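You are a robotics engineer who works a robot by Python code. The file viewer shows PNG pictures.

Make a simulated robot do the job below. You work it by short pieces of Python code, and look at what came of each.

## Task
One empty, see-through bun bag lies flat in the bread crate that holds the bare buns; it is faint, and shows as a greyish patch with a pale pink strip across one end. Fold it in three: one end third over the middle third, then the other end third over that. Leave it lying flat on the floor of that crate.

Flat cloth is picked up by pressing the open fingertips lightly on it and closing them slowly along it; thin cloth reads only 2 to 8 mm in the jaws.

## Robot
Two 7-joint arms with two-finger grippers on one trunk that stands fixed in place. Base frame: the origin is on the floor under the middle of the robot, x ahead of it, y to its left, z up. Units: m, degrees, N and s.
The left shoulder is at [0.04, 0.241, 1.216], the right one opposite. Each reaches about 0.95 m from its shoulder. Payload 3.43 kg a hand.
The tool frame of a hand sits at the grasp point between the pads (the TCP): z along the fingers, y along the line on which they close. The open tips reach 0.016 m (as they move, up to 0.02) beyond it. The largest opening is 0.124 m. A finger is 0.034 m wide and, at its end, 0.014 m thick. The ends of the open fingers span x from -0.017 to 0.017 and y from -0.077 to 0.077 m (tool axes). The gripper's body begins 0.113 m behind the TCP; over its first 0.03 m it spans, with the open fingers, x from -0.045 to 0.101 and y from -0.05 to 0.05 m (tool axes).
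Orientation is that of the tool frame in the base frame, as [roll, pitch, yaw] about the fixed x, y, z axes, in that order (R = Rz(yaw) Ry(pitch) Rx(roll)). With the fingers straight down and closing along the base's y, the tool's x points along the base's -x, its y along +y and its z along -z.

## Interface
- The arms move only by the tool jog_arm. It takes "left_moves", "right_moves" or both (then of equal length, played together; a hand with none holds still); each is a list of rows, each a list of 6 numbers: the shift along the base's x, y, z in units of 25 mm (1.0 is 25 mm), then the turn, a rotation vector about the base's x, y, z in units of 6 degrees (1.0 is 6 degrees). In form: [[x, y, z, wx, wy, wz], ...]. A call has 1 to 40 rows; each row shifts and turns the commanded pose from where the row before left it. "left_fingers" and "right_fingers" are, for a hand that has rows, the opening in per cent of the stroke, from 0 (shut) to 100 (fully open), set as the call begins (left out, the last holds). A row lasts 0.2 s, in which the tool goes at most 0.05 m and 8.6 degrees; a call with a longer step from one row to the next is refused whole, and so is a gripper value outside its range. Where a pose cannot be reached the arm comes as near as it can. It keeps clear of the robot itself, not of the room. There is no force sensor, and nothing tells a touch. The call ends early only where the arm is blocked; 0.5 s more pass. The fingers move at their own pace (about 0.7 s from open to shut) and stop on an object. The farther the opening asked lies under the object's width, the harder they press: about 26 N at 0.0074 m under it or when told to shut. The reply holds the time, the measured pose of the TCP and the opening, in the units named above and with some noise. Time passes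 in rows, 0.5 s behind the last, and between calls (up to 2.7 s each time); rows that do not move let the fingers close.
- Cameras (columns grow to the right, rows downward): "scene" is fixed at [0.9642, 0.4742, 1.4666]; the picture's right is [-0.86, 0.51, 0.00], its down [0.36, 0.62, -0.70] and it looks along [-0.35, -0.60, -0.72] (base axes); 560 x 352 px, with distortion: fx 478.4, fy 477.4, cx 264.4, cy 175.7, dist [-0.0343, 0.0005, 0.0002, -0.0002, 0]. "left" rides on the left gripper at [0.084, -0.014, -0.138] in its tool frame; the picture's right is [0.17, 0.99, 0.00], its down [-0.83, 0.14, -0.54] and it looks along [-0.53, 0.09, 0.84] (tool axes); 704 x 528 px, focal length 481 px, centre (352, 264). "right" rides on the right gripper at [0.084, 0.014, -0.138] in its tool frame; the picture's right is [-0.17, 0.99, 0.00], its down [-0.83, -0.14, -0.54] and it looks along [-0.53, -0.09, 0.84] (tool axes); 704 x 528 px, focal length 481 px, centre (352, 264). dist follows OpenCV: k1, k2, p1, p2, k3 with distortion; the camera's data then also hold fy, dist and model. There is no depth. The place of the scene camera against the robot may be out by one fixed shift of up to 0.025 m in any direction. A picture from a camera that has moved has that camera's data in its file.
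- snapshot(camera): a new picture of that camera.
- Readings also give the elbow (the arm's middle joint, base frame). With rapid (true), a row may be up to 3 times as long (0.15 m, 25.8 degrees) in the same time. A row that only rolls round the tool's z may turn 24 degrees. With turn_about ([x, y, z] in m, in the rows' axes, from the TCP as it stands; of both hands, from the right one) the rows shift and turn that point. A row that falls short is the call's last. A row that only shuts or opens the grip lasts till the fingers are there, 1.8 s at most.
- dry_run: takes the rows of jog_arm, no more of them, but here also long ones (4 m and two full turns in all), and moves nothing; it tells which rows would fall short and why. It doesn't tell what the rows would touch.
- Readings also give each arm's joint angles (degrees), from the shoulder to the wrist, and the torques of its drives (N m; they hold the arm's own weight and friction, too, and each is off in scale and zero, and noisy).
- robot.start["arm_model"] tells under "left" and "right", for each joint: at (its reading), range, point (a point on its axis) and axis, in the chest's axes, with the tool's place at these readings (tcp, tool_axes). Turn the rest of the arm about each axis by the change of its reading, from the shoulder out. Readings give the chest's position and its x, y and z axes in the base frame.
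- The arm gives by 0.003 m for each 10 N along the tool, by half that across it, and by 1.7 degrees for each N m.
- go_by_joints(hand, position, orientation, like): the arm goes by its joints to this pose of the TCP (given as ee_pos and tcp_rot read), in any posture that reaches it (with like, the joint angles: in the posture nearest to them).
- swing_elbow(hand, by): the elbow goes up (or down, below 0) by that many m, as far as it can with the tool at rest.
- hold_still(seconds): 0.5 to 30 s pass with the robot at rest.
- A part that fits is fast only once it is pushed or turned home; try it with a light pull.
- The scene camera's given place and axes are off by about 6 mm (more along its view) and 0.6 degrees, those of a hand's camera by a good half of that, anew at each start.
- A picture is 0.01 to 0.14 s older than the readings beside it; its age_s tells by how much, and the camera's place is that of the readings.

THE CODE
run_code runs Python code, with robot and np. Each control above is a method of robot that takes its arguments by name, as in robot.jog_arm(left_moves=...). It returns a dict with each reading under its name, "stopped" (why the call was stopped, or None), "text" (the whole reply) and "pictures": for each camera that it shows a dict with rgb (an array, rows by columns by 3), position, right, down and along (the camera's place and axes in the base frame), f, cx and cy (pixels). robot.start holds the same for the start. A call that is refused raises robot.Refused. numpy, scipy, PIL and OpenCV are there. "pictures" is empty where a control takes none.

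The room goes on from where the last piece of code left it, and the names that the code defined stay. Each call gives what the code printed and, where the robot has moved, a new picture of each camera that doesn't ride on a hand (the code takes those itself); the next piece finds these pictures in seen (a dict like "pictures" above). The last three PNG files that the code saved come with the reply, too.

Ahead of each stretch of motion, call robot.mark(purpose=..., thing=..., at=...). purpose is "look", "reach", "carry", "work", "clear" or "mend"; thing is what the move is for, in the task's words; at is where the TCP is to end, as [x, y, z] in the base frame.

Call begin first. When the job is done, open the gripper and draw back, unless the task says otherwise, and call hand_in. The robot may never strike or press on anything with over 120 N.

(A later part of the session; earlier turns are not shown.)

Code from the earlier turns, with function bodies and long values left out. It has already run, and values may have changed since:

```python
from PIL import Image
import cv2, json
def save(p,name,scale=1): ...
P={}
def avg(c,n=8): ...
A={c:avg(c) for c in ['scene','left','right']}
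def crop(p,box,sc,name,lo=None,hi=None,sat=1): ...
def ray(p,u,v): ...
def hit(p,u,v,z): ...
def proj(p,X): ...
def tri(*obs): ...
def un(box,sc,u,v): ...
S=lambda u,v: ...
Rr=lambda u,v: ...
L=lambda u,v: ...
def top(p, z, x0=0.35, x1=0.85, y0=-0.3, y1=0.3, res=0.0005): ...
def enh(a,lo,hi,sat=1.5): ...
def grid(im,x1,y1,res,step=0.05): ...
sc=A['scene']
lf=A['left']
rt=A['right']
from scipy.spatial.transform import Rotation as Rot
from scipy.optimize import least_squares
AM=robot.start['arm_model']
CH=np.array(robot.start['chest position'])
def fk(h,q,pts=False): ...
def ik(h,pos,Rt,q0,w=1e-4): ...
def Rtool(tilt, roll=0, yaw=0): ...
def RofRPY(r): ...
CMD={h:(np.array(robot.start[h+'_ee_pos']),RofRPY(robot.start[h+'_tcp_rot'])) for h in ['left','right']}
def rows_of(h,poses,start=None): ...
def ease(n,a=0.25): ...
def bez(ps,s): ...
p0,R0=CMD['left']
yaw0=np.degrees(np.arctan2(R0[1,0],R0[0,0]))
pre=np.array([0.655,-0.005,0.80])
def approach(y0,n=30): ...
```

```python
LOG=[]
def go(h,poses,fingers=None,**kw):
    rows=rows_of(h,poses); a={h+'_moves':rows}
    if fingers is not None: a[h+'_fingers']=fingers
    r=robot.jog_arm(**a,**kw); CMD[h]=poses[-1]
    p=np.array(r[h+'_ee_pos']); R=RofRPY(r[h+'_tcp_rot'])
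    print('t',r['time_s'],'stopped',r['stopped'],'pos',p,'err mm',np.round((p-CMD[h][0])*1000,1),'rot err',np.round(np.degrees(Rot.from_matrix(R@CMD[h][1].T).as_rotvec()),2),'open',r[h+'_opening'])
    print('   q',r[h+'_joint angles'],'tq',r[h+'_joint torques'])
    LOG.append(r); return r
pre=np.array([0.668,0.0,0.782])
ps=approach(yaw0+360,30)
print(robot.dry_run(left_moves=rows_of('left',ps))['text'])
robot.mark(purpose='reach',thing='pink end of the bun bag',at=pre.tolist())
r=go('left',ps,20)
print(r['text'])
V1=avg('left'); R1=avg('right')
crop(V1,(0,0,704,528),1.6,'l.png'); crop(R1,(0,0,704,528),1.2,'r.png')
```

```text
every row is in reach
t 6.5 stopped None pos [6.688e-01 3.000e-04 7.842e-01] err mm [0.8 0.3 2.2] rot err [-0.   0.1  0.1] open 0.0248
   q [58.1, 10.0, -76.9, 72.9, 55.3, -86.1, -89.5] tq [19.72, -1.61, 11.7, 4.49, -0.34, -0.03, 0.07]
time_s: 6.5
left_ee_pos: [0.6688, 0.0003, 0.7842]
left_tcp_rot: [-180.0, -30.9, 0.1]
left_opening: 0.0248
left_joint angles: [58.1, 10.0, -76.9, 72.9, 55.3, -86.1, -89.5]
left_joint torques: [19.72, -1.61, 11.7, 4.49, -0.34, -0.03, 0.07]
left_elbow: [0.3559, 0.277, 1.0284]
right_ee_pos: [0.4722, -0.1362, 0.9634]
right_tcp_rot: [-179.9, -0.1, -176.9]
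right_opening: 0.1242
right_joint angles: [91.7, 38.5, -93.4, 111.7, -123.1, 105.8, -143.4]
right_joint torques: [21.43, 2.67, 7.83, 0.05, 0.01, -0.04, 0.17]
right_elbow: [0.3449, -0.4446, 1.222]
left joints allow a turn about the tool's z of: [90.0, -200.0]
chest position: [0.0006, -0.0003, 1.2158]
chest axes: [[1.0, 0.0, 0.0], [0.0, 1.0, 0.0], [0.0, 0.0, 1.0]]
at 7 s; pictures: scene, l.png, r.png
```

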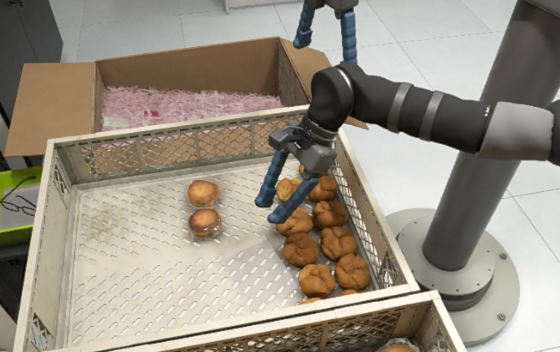

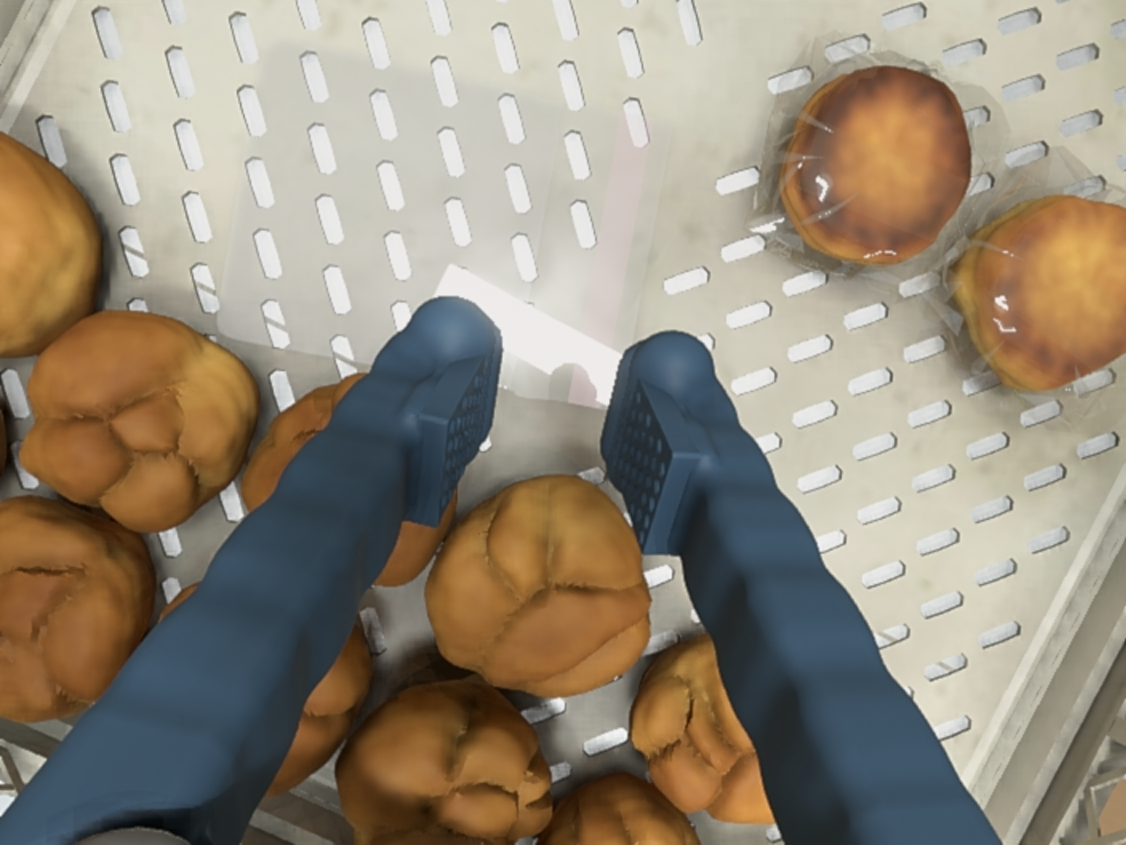

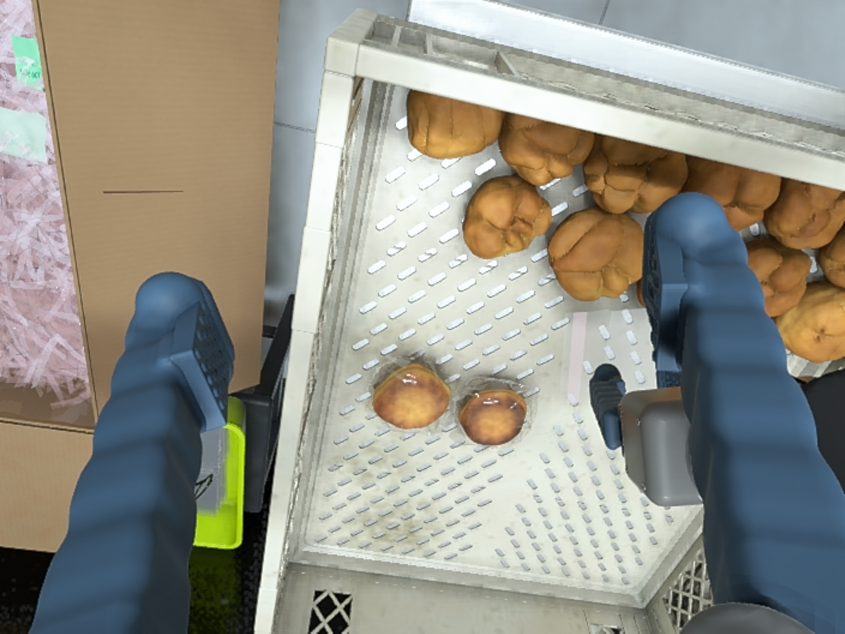

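```python
def topim(p,z,name,lo=120,hi=230,sat=2,box=(0.62,0.82,-0.10,0.18),res=0.00025,step=0.02):
    t=top(p,z,*box,res); Image.fromarray(grid(enh(t,lo,hi,sat),box[1],box[3],res,step)).save(name); return t
t=topim(V1,0.67,'t1.png',150,225,1.5)
box=(0.62,0.95,-0.2,0.2);res=0.0005
def hp(p,z):
    t=top(p,z,*box,res); g=t[...,2]-0.7*t[...,0]; g=t[...,2]-t[...,0]
    ok=(t[...,1]>120)&(t[...,2]>110)
    g=cv2.GaussianBlur(g,(0,0),1.5)-cv2.GaussianBlur(g,(0,0),10)
    return g.astype(np.float32),ok
def matches(p1,p2,z,w=26,s=22):
    g1,o1=hp(p1,z);g2,o2=hp(p2,z);out=[]
    for r in range(w+s,g1.shape[0]-w-s,24):
        for c in range(w+s,g1.shape[1]-w-s,24):
            if o1[r-w:r+w,c-w:c+w].mean()<0.97: continue
            T=g1[r-w:r+w,c-w:c+w]
            if T.std()<1.5: continue
            m=cv2.matchTemplate(g2[r-w-s:r+w+s,c-w-s:c+w+s],T,cv2.TM_CCOEFF_NORMED)
            i,j=np.unravel_index(m.argmax(),m.shape)
            if m[i,j]<0.7 or min(i,j)==0 or max(i,j)==2*s: continue
            di=i-s+0.5*(m[i-1,j]-m[i+1,j])/(m[i-1,j]-2*m[i,j]+m[i+1,j]); dj=j-s+0.5*(m[i,j-1]-m[i,j+1])/(m[i,j-1]-2*m[i,j]+m[i,j+1])
            r2,c2=int(r+di),int(c+dj)
            if o2[r2-w:r2+w,c2-w:c2+w].mean()<0.95: continue
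            X1=np.array([box[1]-r*res,box[3]-c*res,z]);X2=np.array([box[1]-(r+di)*res,box[3]-(c+dj)*res,z])
            out.append((proj(p1,X1),proj(p2,X2),X1,X2))
    return out
M={}
for n,p in [('L0',A['left']),('R0',A['right'])]:
    m=matches(V1,p,0.67); M[n]=m
    d=np.array([b-a for _,_,a,b in m])*1000; print(n,len(m),np.median(d,0),d.std(0))
    Z=np.array([tri((V1,*a),(p,*b))[0][2] for a,b,_,_ in m]); print(np.percentile(Z,[10,50,90]))
```

```text
L0 52 [-2.01101647 -3.16789679  0.        ] [0.56728516 0.28821815 0.        ]
[0.67017816 0.67203822 0.67235851]
R0 103 [ 3.50574531 -4.07287558  0.        ] [0.45423706 0.74452557 0.        ]
[0.66877087 0.67000612 0.6711886 ]
at 7 s; pictures: t1.png
```

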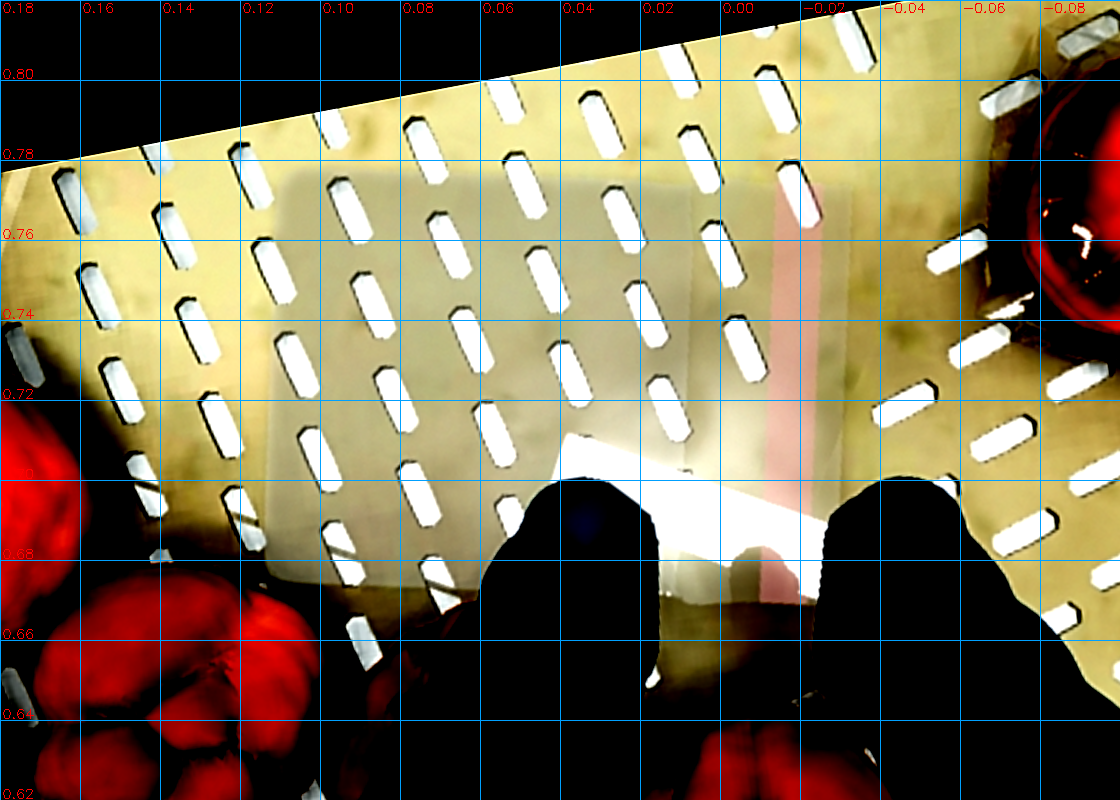

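```python
YAW=-2.0; TILT=31
p1=CMD['left'][0].copy()
g1=np.array([0.723,-0.0136,0.706])
ps=[(bez([p1,[0.715,-0.012,0.745],g1],s),Rtool(TILT,0,YAW*s)) for s in ease(8,0.3)]
# check the later fold too
chk=ps+[(np.array([0.723,-0.0136,0.69]),Rtool(TILT,0,YAW)),(np.array([0.723,0.01,0.72]),Rtool(TILT,10,YAW)),(np.array([0.723,0.05,0.70]),Rtool(TILT,30,YAW))]
print(robot.dry_run(left_moves=rows_of('left',chk))['text'])
robot.mark(purpose='reach',thing='pink end of the bun bag',at=[0.723,-0.0136,0.693])
r=go('left',ps)
V2=avg('left')
crop(V2,(0,0,704,528),1.6,'l.png',60,240,1.3)
t=topim(V2,0.67,'t1.png',120,225,1.5)
m=matches(V1,V2,0.67); M['V2']=m
d=np.array([b-a for _,_,a,b in m])*1000; print(len(m),np.median(d,0),d.std(0))
Z=np.array([tri((V1,*a),(V2,*b))[0][2] for a,b,_,_ in m]); print(np.percentile(Z,[10,50,90]))
```

```text
every row is in reach
t 8.5 stopped None pos [ 0.7236 -0.0121  0.7064] err mm [0.6 1.5 0.4] rot err [-0.26 -0.09  0.35] open 0.0248
   q [58.1, -3.4, -79.1, 38.9, 50.4, -60.6, -109.3] tq [20.77, -2.88, 7.55, 3.11, -0.25, 0.34, -0.01]
88 [-0.94400209 -0.37598529  0.        ] [0.75009772 0.97599132 0.        ]
[0.66695871 0.67036071 0.67783123]
at 8 s; pictures: scene, l.png, t1.png
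```

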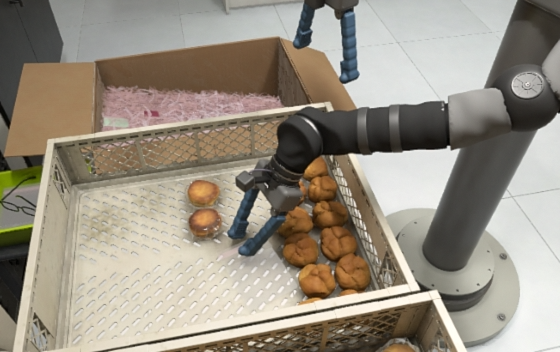

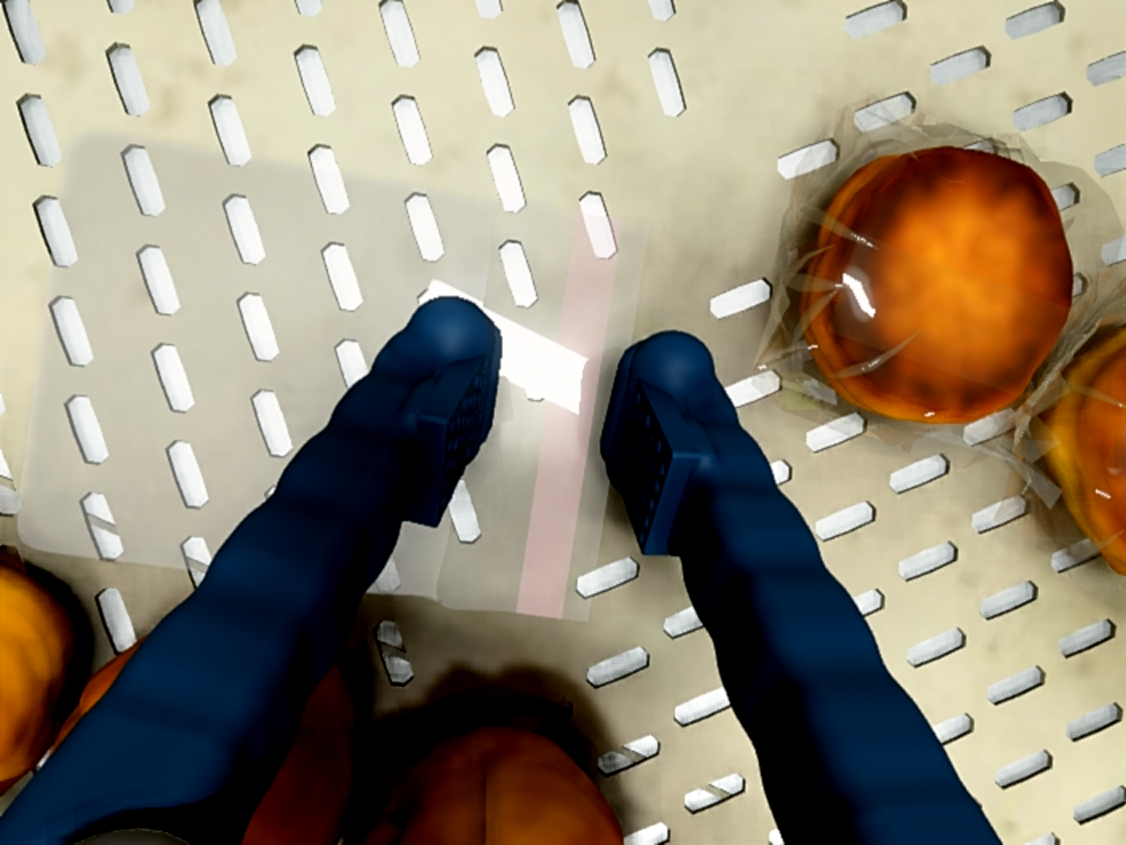

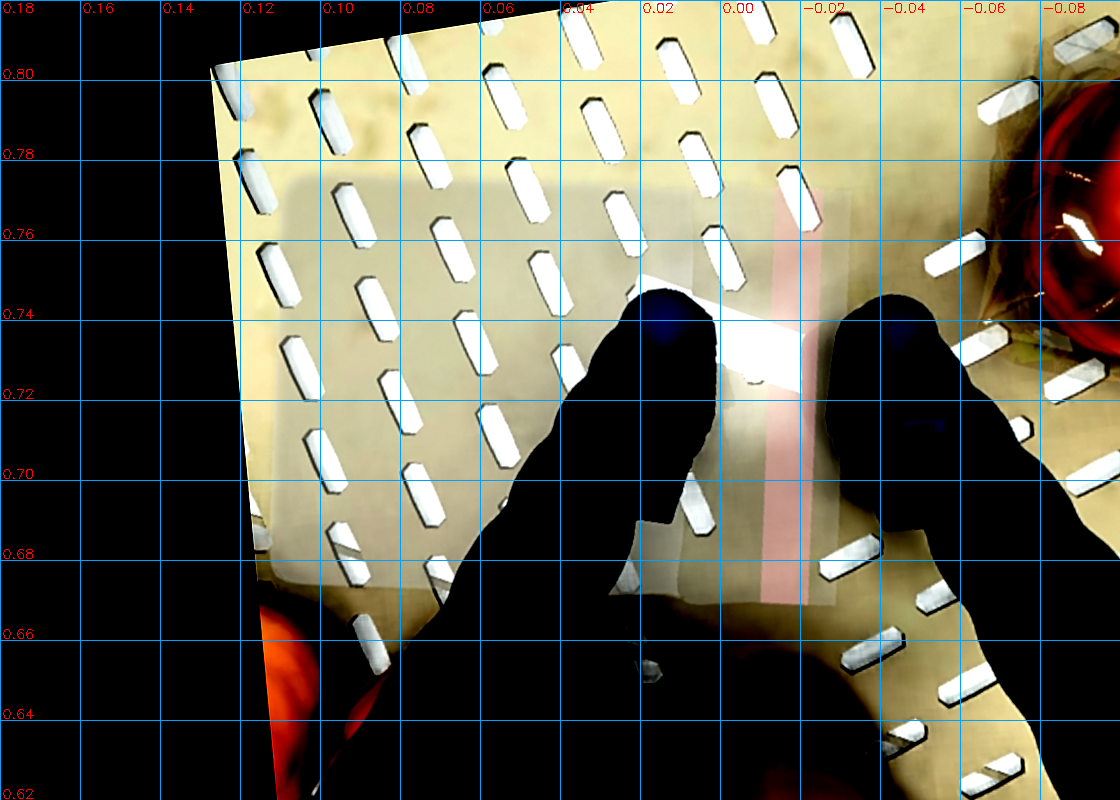

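```python
m=M['V2']; X1=np.array([a[2][:2] for a in m]);X2=np.array([a[3][:2] for a in m])
Aa=np.c_[X1-X1.mean(0),np.ones(len(X1))]; co=np.linalg.lstsq(Aa,X2-X1,rcond=None)[0]; print(co, (Aa@co-(X2-X1)).std(0))
print(V1['position'],V2['position'])
def adj(p,d):
    B=np.array([p['right'],p['down'],p['along']]).T
    U,_,Vt=np.linalg.svd(B);B=U@Vt
    q=dict(p); q['position']=np.array(p['position'])+B@d[:3]; B2=B@Rot.from_rotvec(d[3:6]).as_matrix()
    q['right'],q['down'],q['along']=B2.T; return q
views={'V1':V1,'V2':V2,'L0':A['left'],'R0':A['right']}
def ba(x,show=False):
    z=x[0]; ml=x[1:7]; mr=x[7:13]; res_=[ml[:3]/0.002,ml[3:]/0.004,mr[:3]/0.002,mr[3:]/0.004]; V={}
    for i,n in enumerate(views):
        e=x[13+6*i:19+6*i]; V[n]=adj(adj(views[n],mr if n=='R0' else ml),e); res_+= [e[:3]/0.0004,e[3:]/0.0015]
    for n in ['V2','L0','R0']:
        d=np.array([(hit(V['V1'],*a,z)-hit(V[n],*b,z))[:2] for a,b,_,_ in M[n][::2]])
        if show: print(n,d.mean(0),d.std(0))
        res_.append(d.ravel()/0.0006)
    return np.concatenate(res_)
x0=np.zeros(13+24);x0[0]=0.67
s=least_squares(ba,x0,loss='soft_l1',x_scale=0.001); print(np.round(s.x[:13],4)); ba(s.x,True)
print(np.sqrt(np.diag(np.linalg.inv(s.jac.T@s.jac)))[:7])
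ML=s.x[1:7]
# predicted fingertip positions
p=np.array(r['left_ee_pos']);R=RofRPY(r['left_tcp_rot'])
for V in [V2,adj(V2,ML)]:
  print([np.round(proj(V,p+R@np.array([xx,yy,0.012]))*1.6) for xx in [0.010,-0.010] for yy in [-0.0199,0.0199]])
```

```text
[[-0.01309175  0.00022921]
 [-0.00231229 -0.01066915]
 [-0.0006537  -0.00014062]] [0.00034506 0.00026119]
[0.6683 0.0153 0.9445] [0.7241 0.0017 0.8665]
[ 6.683e-01  1.800e-03 -3.500e-03 -1.000e-04 -9.100e-03  2.000e-04
 -1.400e-03  9.000e-04 -2.700e-03 -1.000e-03  2.000e-04  1.000e-03
 -5.000e-04]
V2 [-5.44617301e-05 -3.18586424e-06] [0.0004288  0.00025915]
L0 [-1.32028953e-05 -3.08448608e-06] [0.00029312 0.00015667]
R0 [ 4.30638644e-06 -3.96875049e-05] [0.00028138 0.00041289]
[0.00229297 0.00111714 0.00149256 0.00163432 0.00312626 0.00233471
 0.00292265]
[array([475., 323.]), array([658., 351.]), array([466., 403.]), array([638., 427.])]
[array([466., 332.]), array([649., 360.]), array([458., 411.]), array([629., 435.])]
at 8 s; pictures: none, as the robot has not moved
```

```python
RG=Rtool(TILT,0,YAW)
def line(h,p,R=None,n=3,a=0.3):
    p0,R0=CMD[h]; R=R0 if R is None else R; rv=Rot.from_matrix(R@R0.T).as_rotvec(); p=np.array(p,float)
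    return [(p0+(p-p0)*s,Rot.from_rotvec(rv*s).as_matrix()@R0) for s in ease(n,a)]
r=go('left',line('left',[0.7225,-0.017,0.692],n=4))
V3=avg('left',4); crop(V3,(150,80,550,420),2.6,'l.png',40,240,1.3)
```

```text
t 9.6 stopped None pos [ 0.7223 -0.0166  0.6935] err mm [-0.2  0.4  1.5] rot err [-0.26 -0.09  0.35] open 0.0248
   q [57.5, -5.6, -79.5, 34.4, 49.7, -57.5, -111.0] tq [20.96, -3.33, 6.94, 3.39, -0.22, 0.26, 0.02]
at 10 s; pictures: scene, l.png
```

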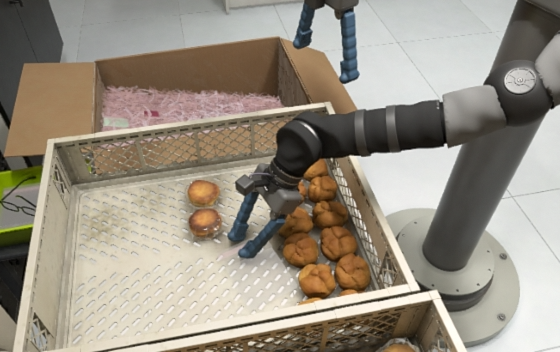

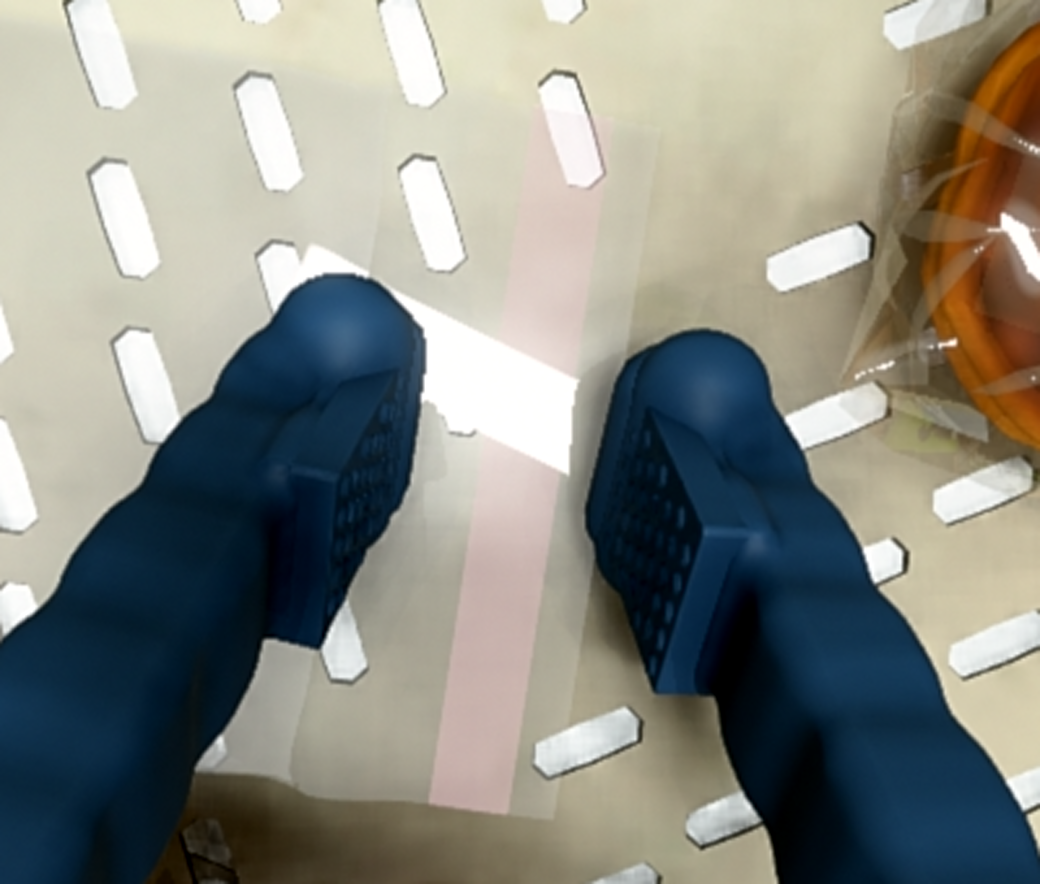

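```python
r=go('left',line('left',[0.7225,-0.017,0.689],n=1))
V3=avg('left',4); crop(V3,(150,80,550,420),2.6,'l.png',40,240,1.3)
```

```text
t 10.0 stopped None pos [ 0.7237 -0.0168  0.6914] err mm [1.2 0.2 2.4] rot err [-0.26 -0.09  0.25] open 0.0248
   q [57.5, -6.4, -79.5, 32.7, 49.7, -56.5, -111.9] tq [20.44, -2.86, 6.07, 2.84, -0.13, 0.13, 0.14]
at 10 s; pictures: scene, l.png
```

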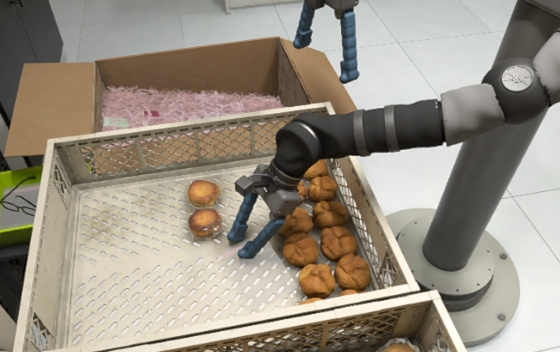

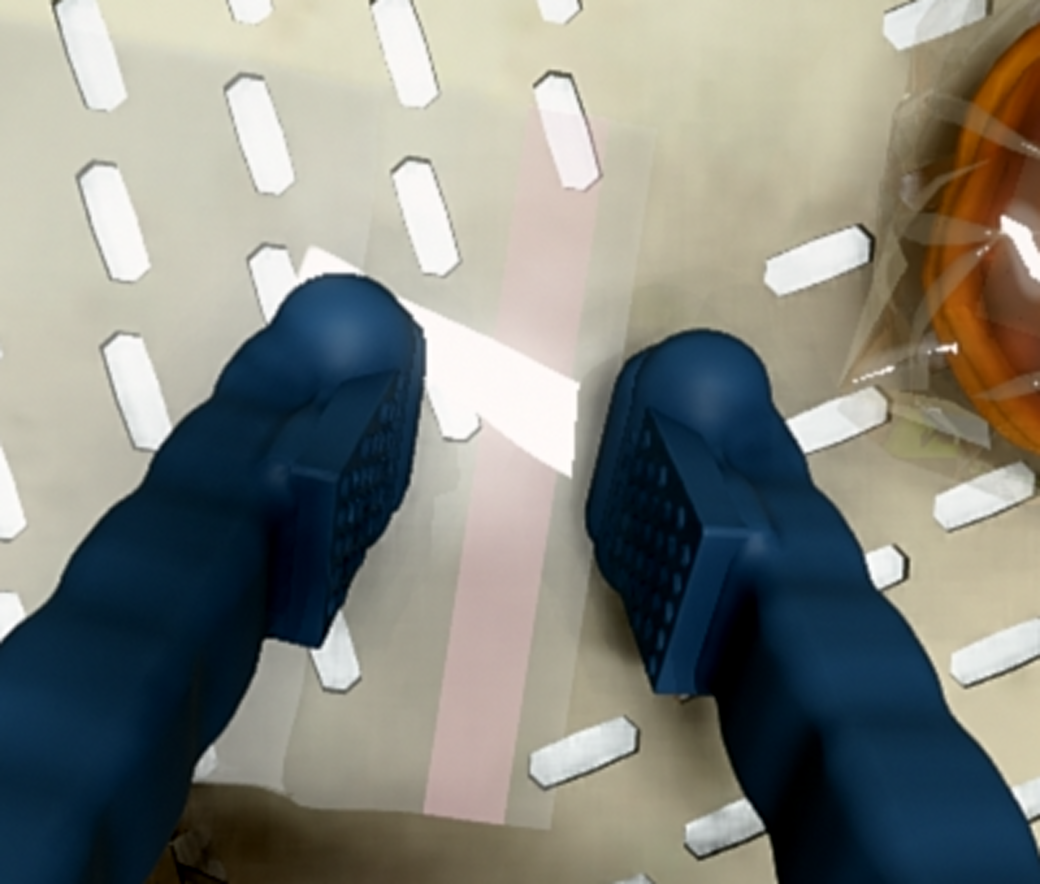

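```python
def jac(h,q):
    p,R=fk(h,q);J=[]
    for i in range(7):
        q2=np.array(q,float);q2[i]+=0.01;p2,R2=fk(h,q2);J.append((p2-p)/np.radians(0.01))
    return np.array(J)
def force(r,ref,h='left'):
    J=jac(h,r[h+'_joint angles']); d=np.array(r[h+'_joint torques'])-np.array(ref[h+'_joint torques'])
    W=np.array([1,1,1,1,3,3,3.])
    return np.round(-np.linalg.lstsq(J*W[:,None],d*W,rcond=None)[0],1)
ref=LOG[-2]
print(force(LOG[-1],ref))
r=go('left',line('left',[0.7225,-0.017,0.687],n=1)); print(force(r,ref))
V3=avg('left',4); crop(V3,(150,80,550,420),2.6,'l.png',40,240,1.3)
```

```text
[ 0.1 -0.5  1. ]
t 10.5 stopped None pos [ 0.7236 -0.0167  0.6911] err mm [1.1 0.3 4.1] rot err [-0.17 -0.09  0.2 ] open 0.0244
   q [57.5, -6.4, -79.6, 32.7, 49.4, -56.5, -111.8] tq [16.86, -3.3, 4.9, 2.12, 0.24, 0.07, 0.01]
[-0.2  0.5  6.4]
at 10 s; pictures: scene, l.png
```

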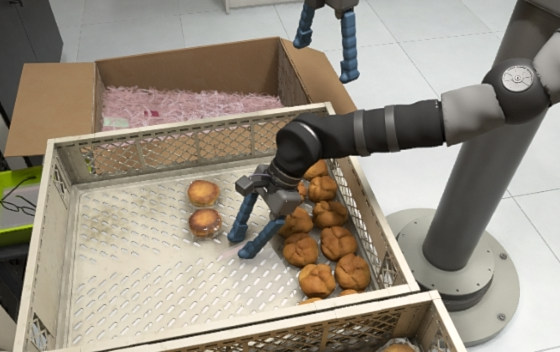

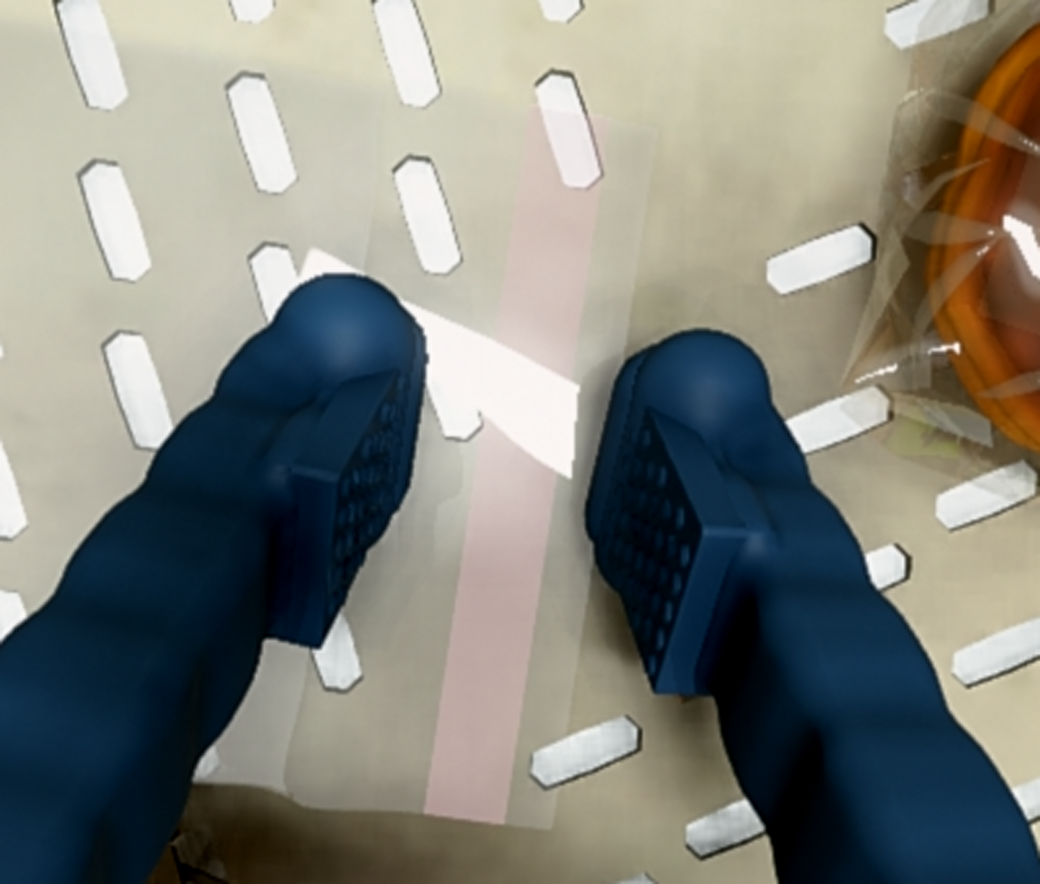

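```python
robot.mark(purpose='work',thing='pinch the pink end of the bun bag',at=[0.7225,-0.017,0.689])
ims=[]
for f,z in [(15,0.6868),(10,0.6864)]:
    r=go('left',line('left',[0.7225,-0.017,z],n=1),f); print(force(r,ref))
    V=avg('left',3); crop(V,(150,80,550,420),2.6,'l%d.png'%f,40,240,1.3)
```

```text
t 11.1 stopped None pos [ 0.7237 -0.0181  0.6898] err mm [ 1.2 -1.1  3. ] rot err [ 0.07 -0.4   0.25] open 0.0184
   q [57.5, -6.5, -79.7, 32.4, 49.2, -56.3, -111.8] tq [16.34, -2.61, 5.0, 2.78, 0.16, -0.15, 0.18]
[ 1.2 -0.3  5.7]
t 17.0 stopped None pos [ 0.7235 -0.0175  0.6899] err mm [ 1.  -0.5  3.5] rot err [0.35 0.09 0.21] open 0.0106
   q [57.6, -7.0, -79.6, 31.5, 49.6, -56.4, -112.4] tq [17.58, -3.2, 5.59, 2.52, 0.19, 0.12, 0.05]
[-0.   0.4  5.1]
at 17 s; pictures: scene, l15.png, l10.png
```

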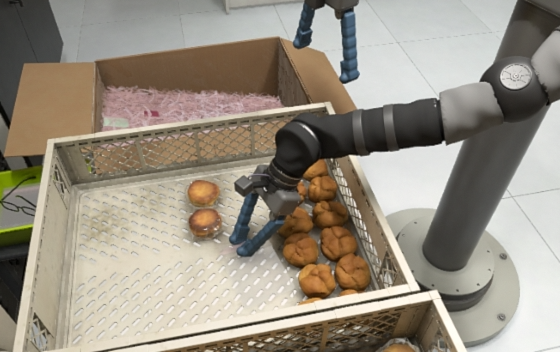

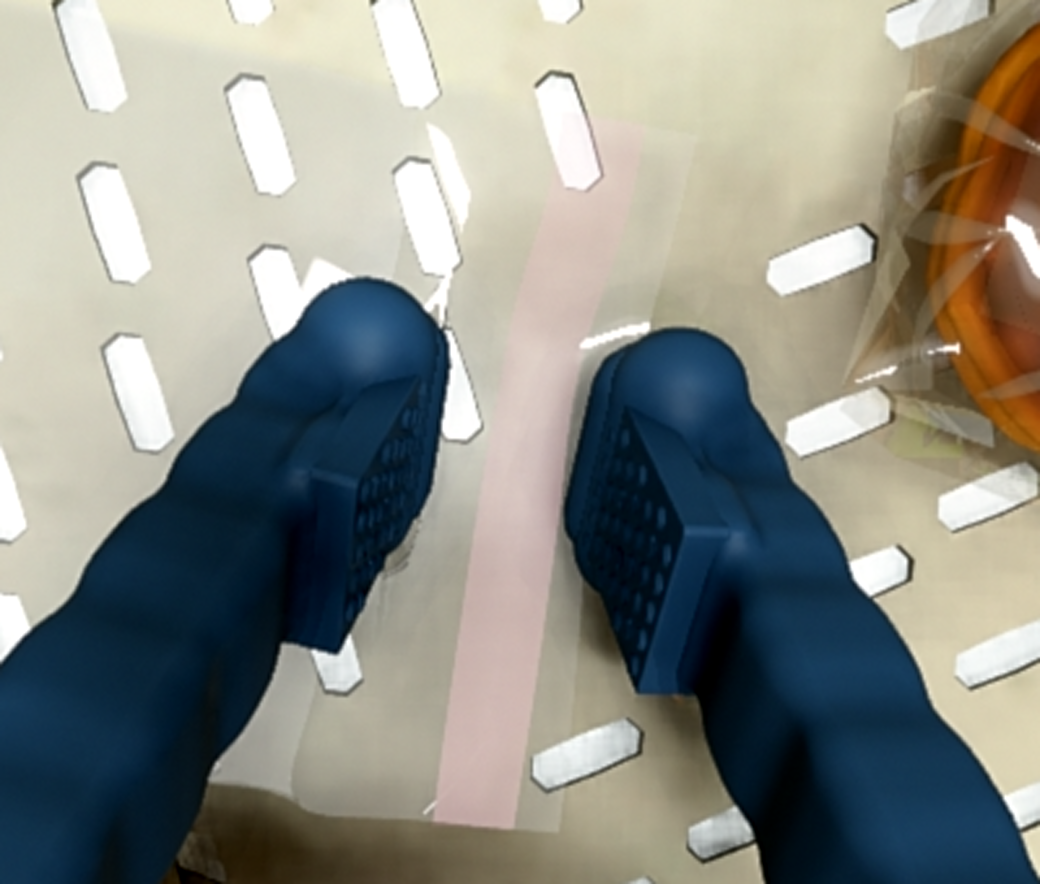

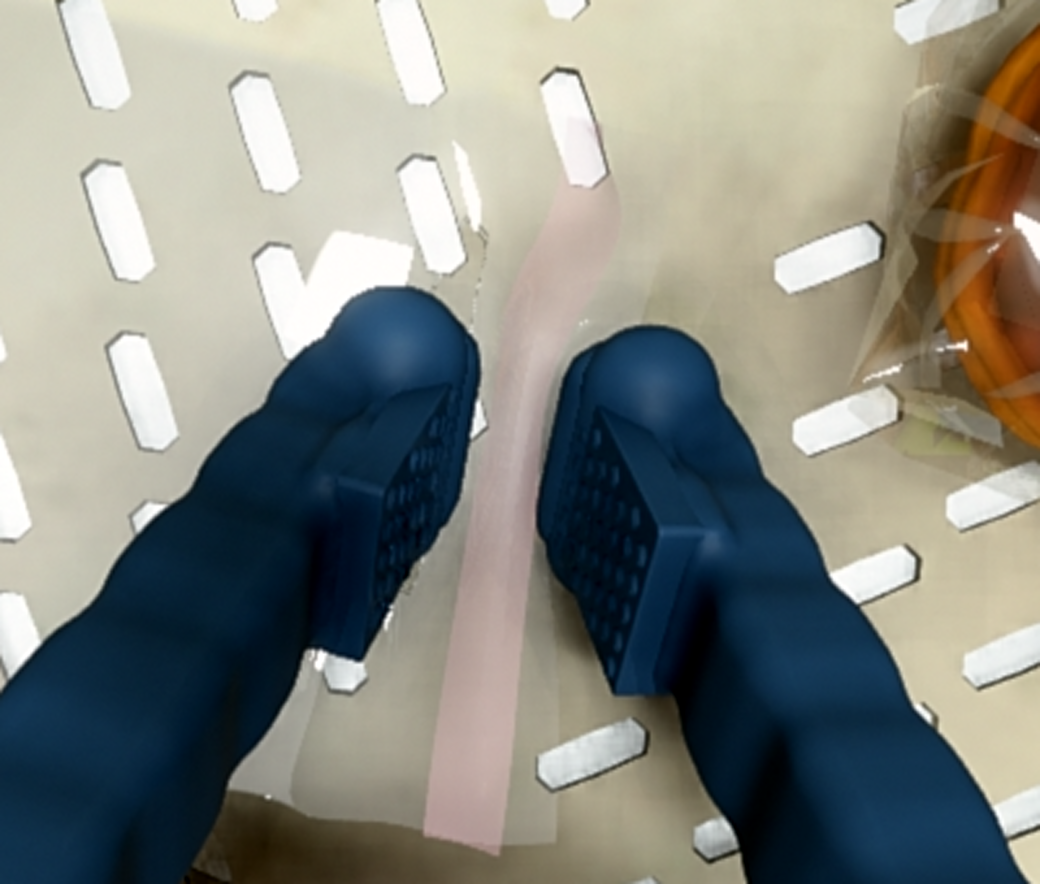

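```python
for f,z in [(5,0.6862),(0,0.6862)]:
    r=go('left',line('left',[0.7225,-0.017,z],n=1),f); print(force(r,ref))
V=avg('left',2); crop(V,(0,60,550,440),2.0,'l.png',40,240,1.3)
```

```text
t 22.2 stopped None pos [ 0.7253 -0.0162  0.6888] err mm [2.8 0.8 2.6] rot err [0.18 0.19 0.2 ] open 0.0049
   q [57.6, -7.1, -79.4, 30.9, 50.0, -56.0, -113.2] tq [17.32, -2.94, 5.2, 2.9, 0.18, 0.21, -0.02]
[-0.9  0.8  6.2]
t 23.0 stopped None pos [ 0.7243 -0.017   0.6892] err mm [1.8 0.  3. ] rot err [0.26 0.19 0.25] open 0.0014
   q [57.6, -7.1, -79.5, 31.1, 49.8, -56.1, -112.9] tq [18.32, -3.0, 5.89, 2.43, 0.16, 0.2, -0.07]
[-0.7  0.4  4.7]
at 23 s; pictures: scene, l.png
```

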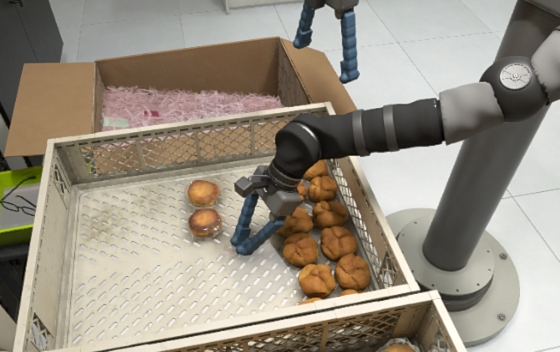

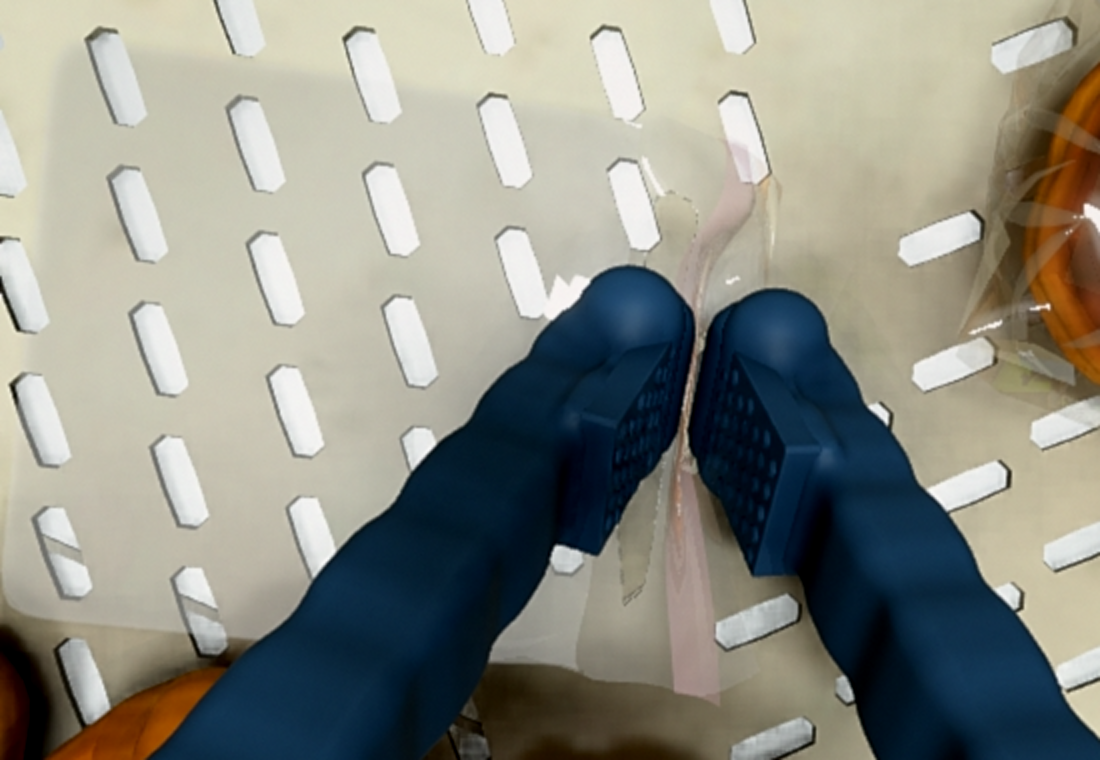

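```python
ZF=0.6685
t=topim(adj(V,ML),ZF,'t1.png',120,225,1.5)
t=topim(adj(V2,ML),ZF,'t2.png',120,225,1.5)
```

```text
at 23 s; pictures: t1.png, t2.png
```

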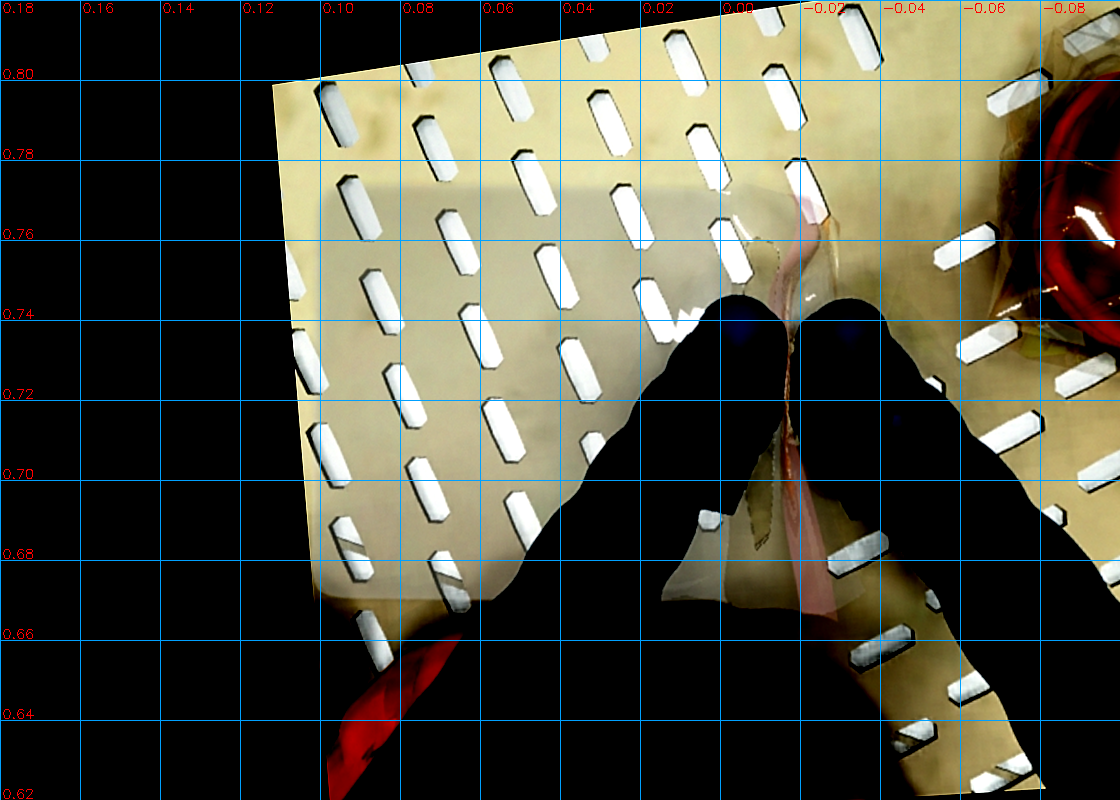

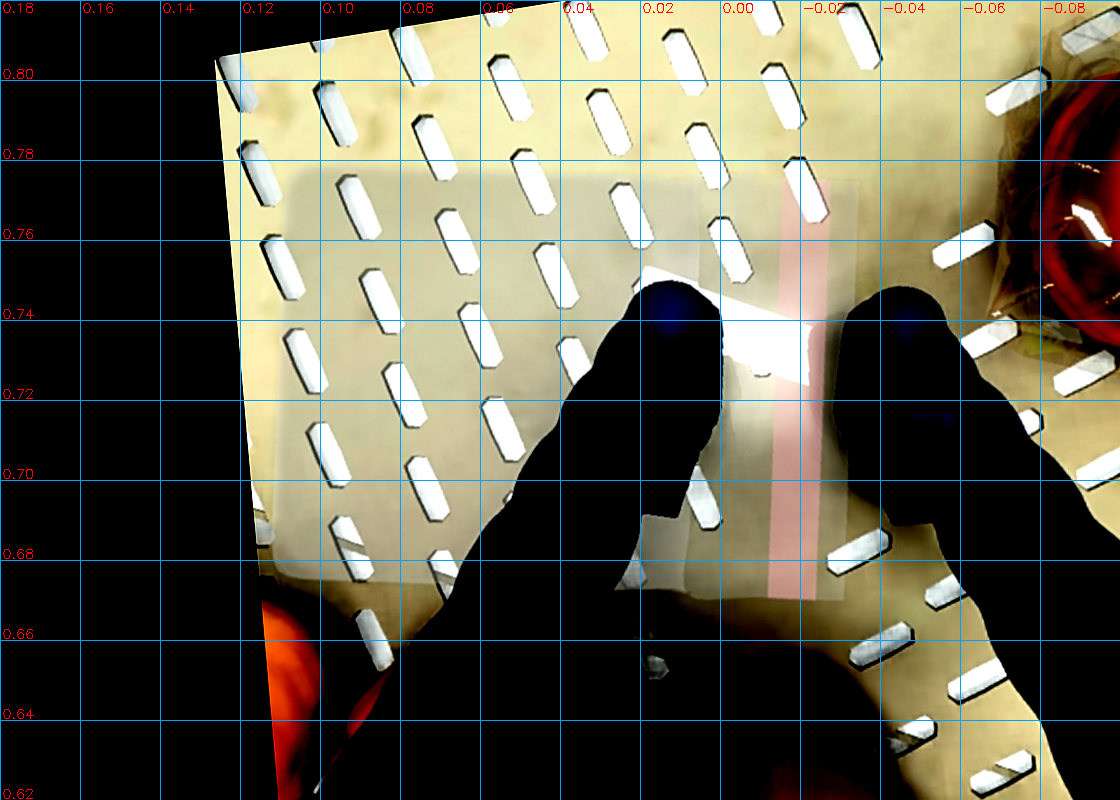

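```python
KT=np.array([-0.010,0,0.011])
def poseK(K,roll,yaw=None,tilt=None):
    R=Rtool(TILT if tilt is None else tilt,roll,YAW if yaw is None else yaw); return (np.array(K,float)-R@KT,R)
K0=CMD['left'][0]+CMD['left'][1]@KT; print(K0, np.array(r['left_ee_pos'])+RofRPY(r['left_tcp_rot'])@KT)
KX=0.7205
ps=[]
for s in ease(8,0.3):
    y,z=bez([[-0.017,K0[2]],[-0.017,0.692],[-0.006,0.701],[0.008,0.701]],s)
    ps.append(poseK([K0[0]+(KX-K0[0])*s,y,z],18*s**1.5,YAW+1.0*s))
robot.mark(purpose='work',thing='fold the pink end third over the middle third',at=[0.724,0.04,0.70])
r=go('left',ps)
V=avg('left',2); crop(V,(0,0,704,528),1.6,'l.png',60,240,1.3)
Sx=avg('scene',4); crop(Sx,(190,190,330,310),7,'s.png',80,230,1.3)
```

```text
[ 0.71959552 -0.01689857  0.67162078] [ 0.72134633 -0.01684439  0.67463114]
t 25.1 stopped None pos [0.7238 0.0135 0.7134] err mm [ 0.3  1.  -1.5] rot err [ 0.2   0.16 -0.19] open 0.0014
   q [54.6, 9.4, -73.0, 52.0, 57.8, -49.5, -115.7] tq [20.41, -1.61, 9.4, 3.74, 0.1, 0.87, 0.0]
at 29 s; pictures: scene, l.png, s.png
```

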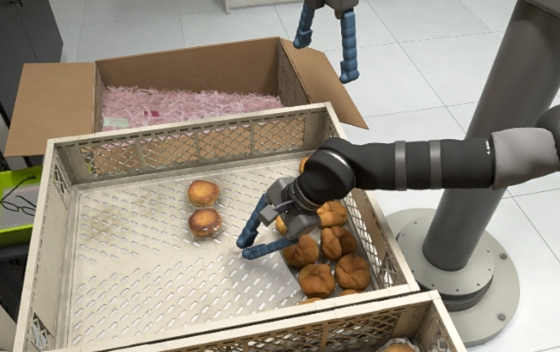

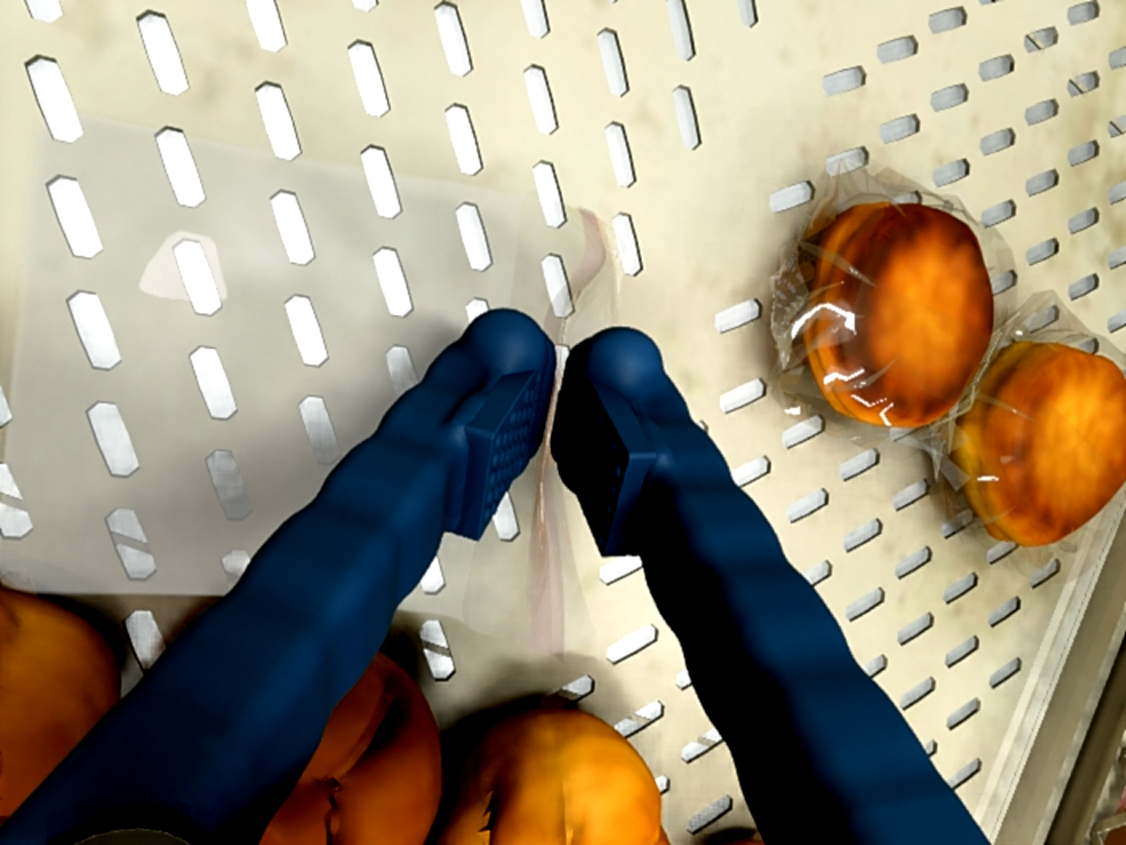

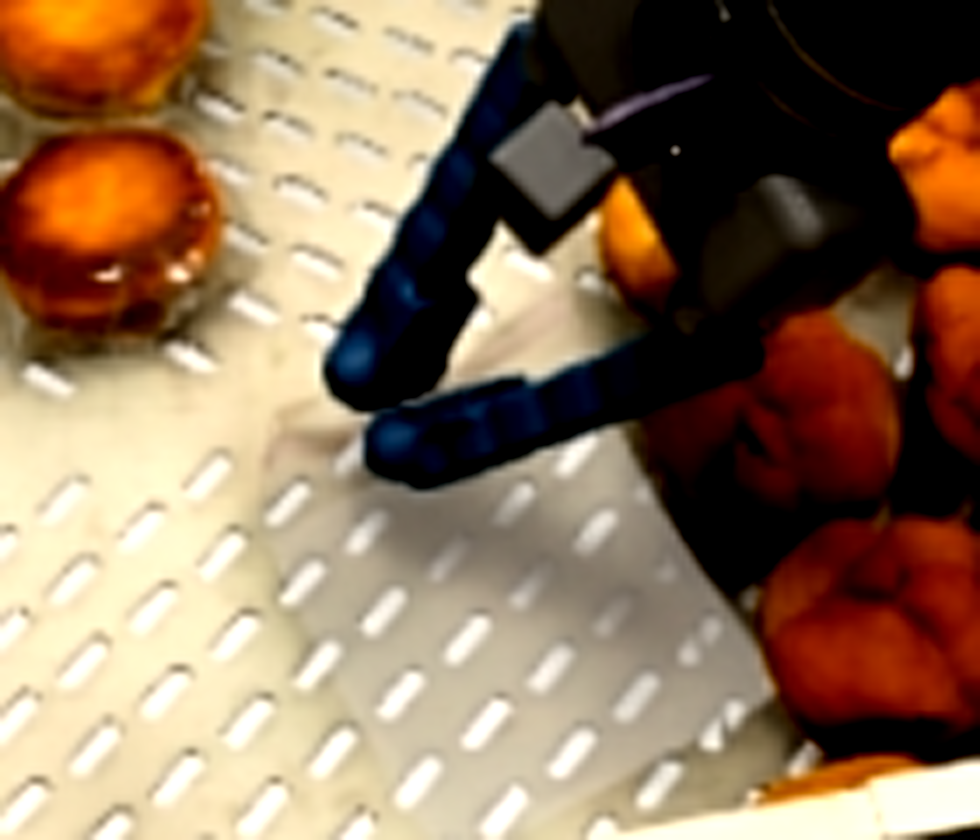

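```python
V4=V
t=topim(adj(V,ML),ZF,'t1.png',100,235,1.5)
Rx=avg('right',4); crop(Rx,(420,200,620,400),5,'r.png',120,250,1.5)
t=topim(Sx,ZF+0.012,'t2.png',80,235,1.5)
```

```text
at 33 s; pictures: t1.png, r.png, t2.png
```

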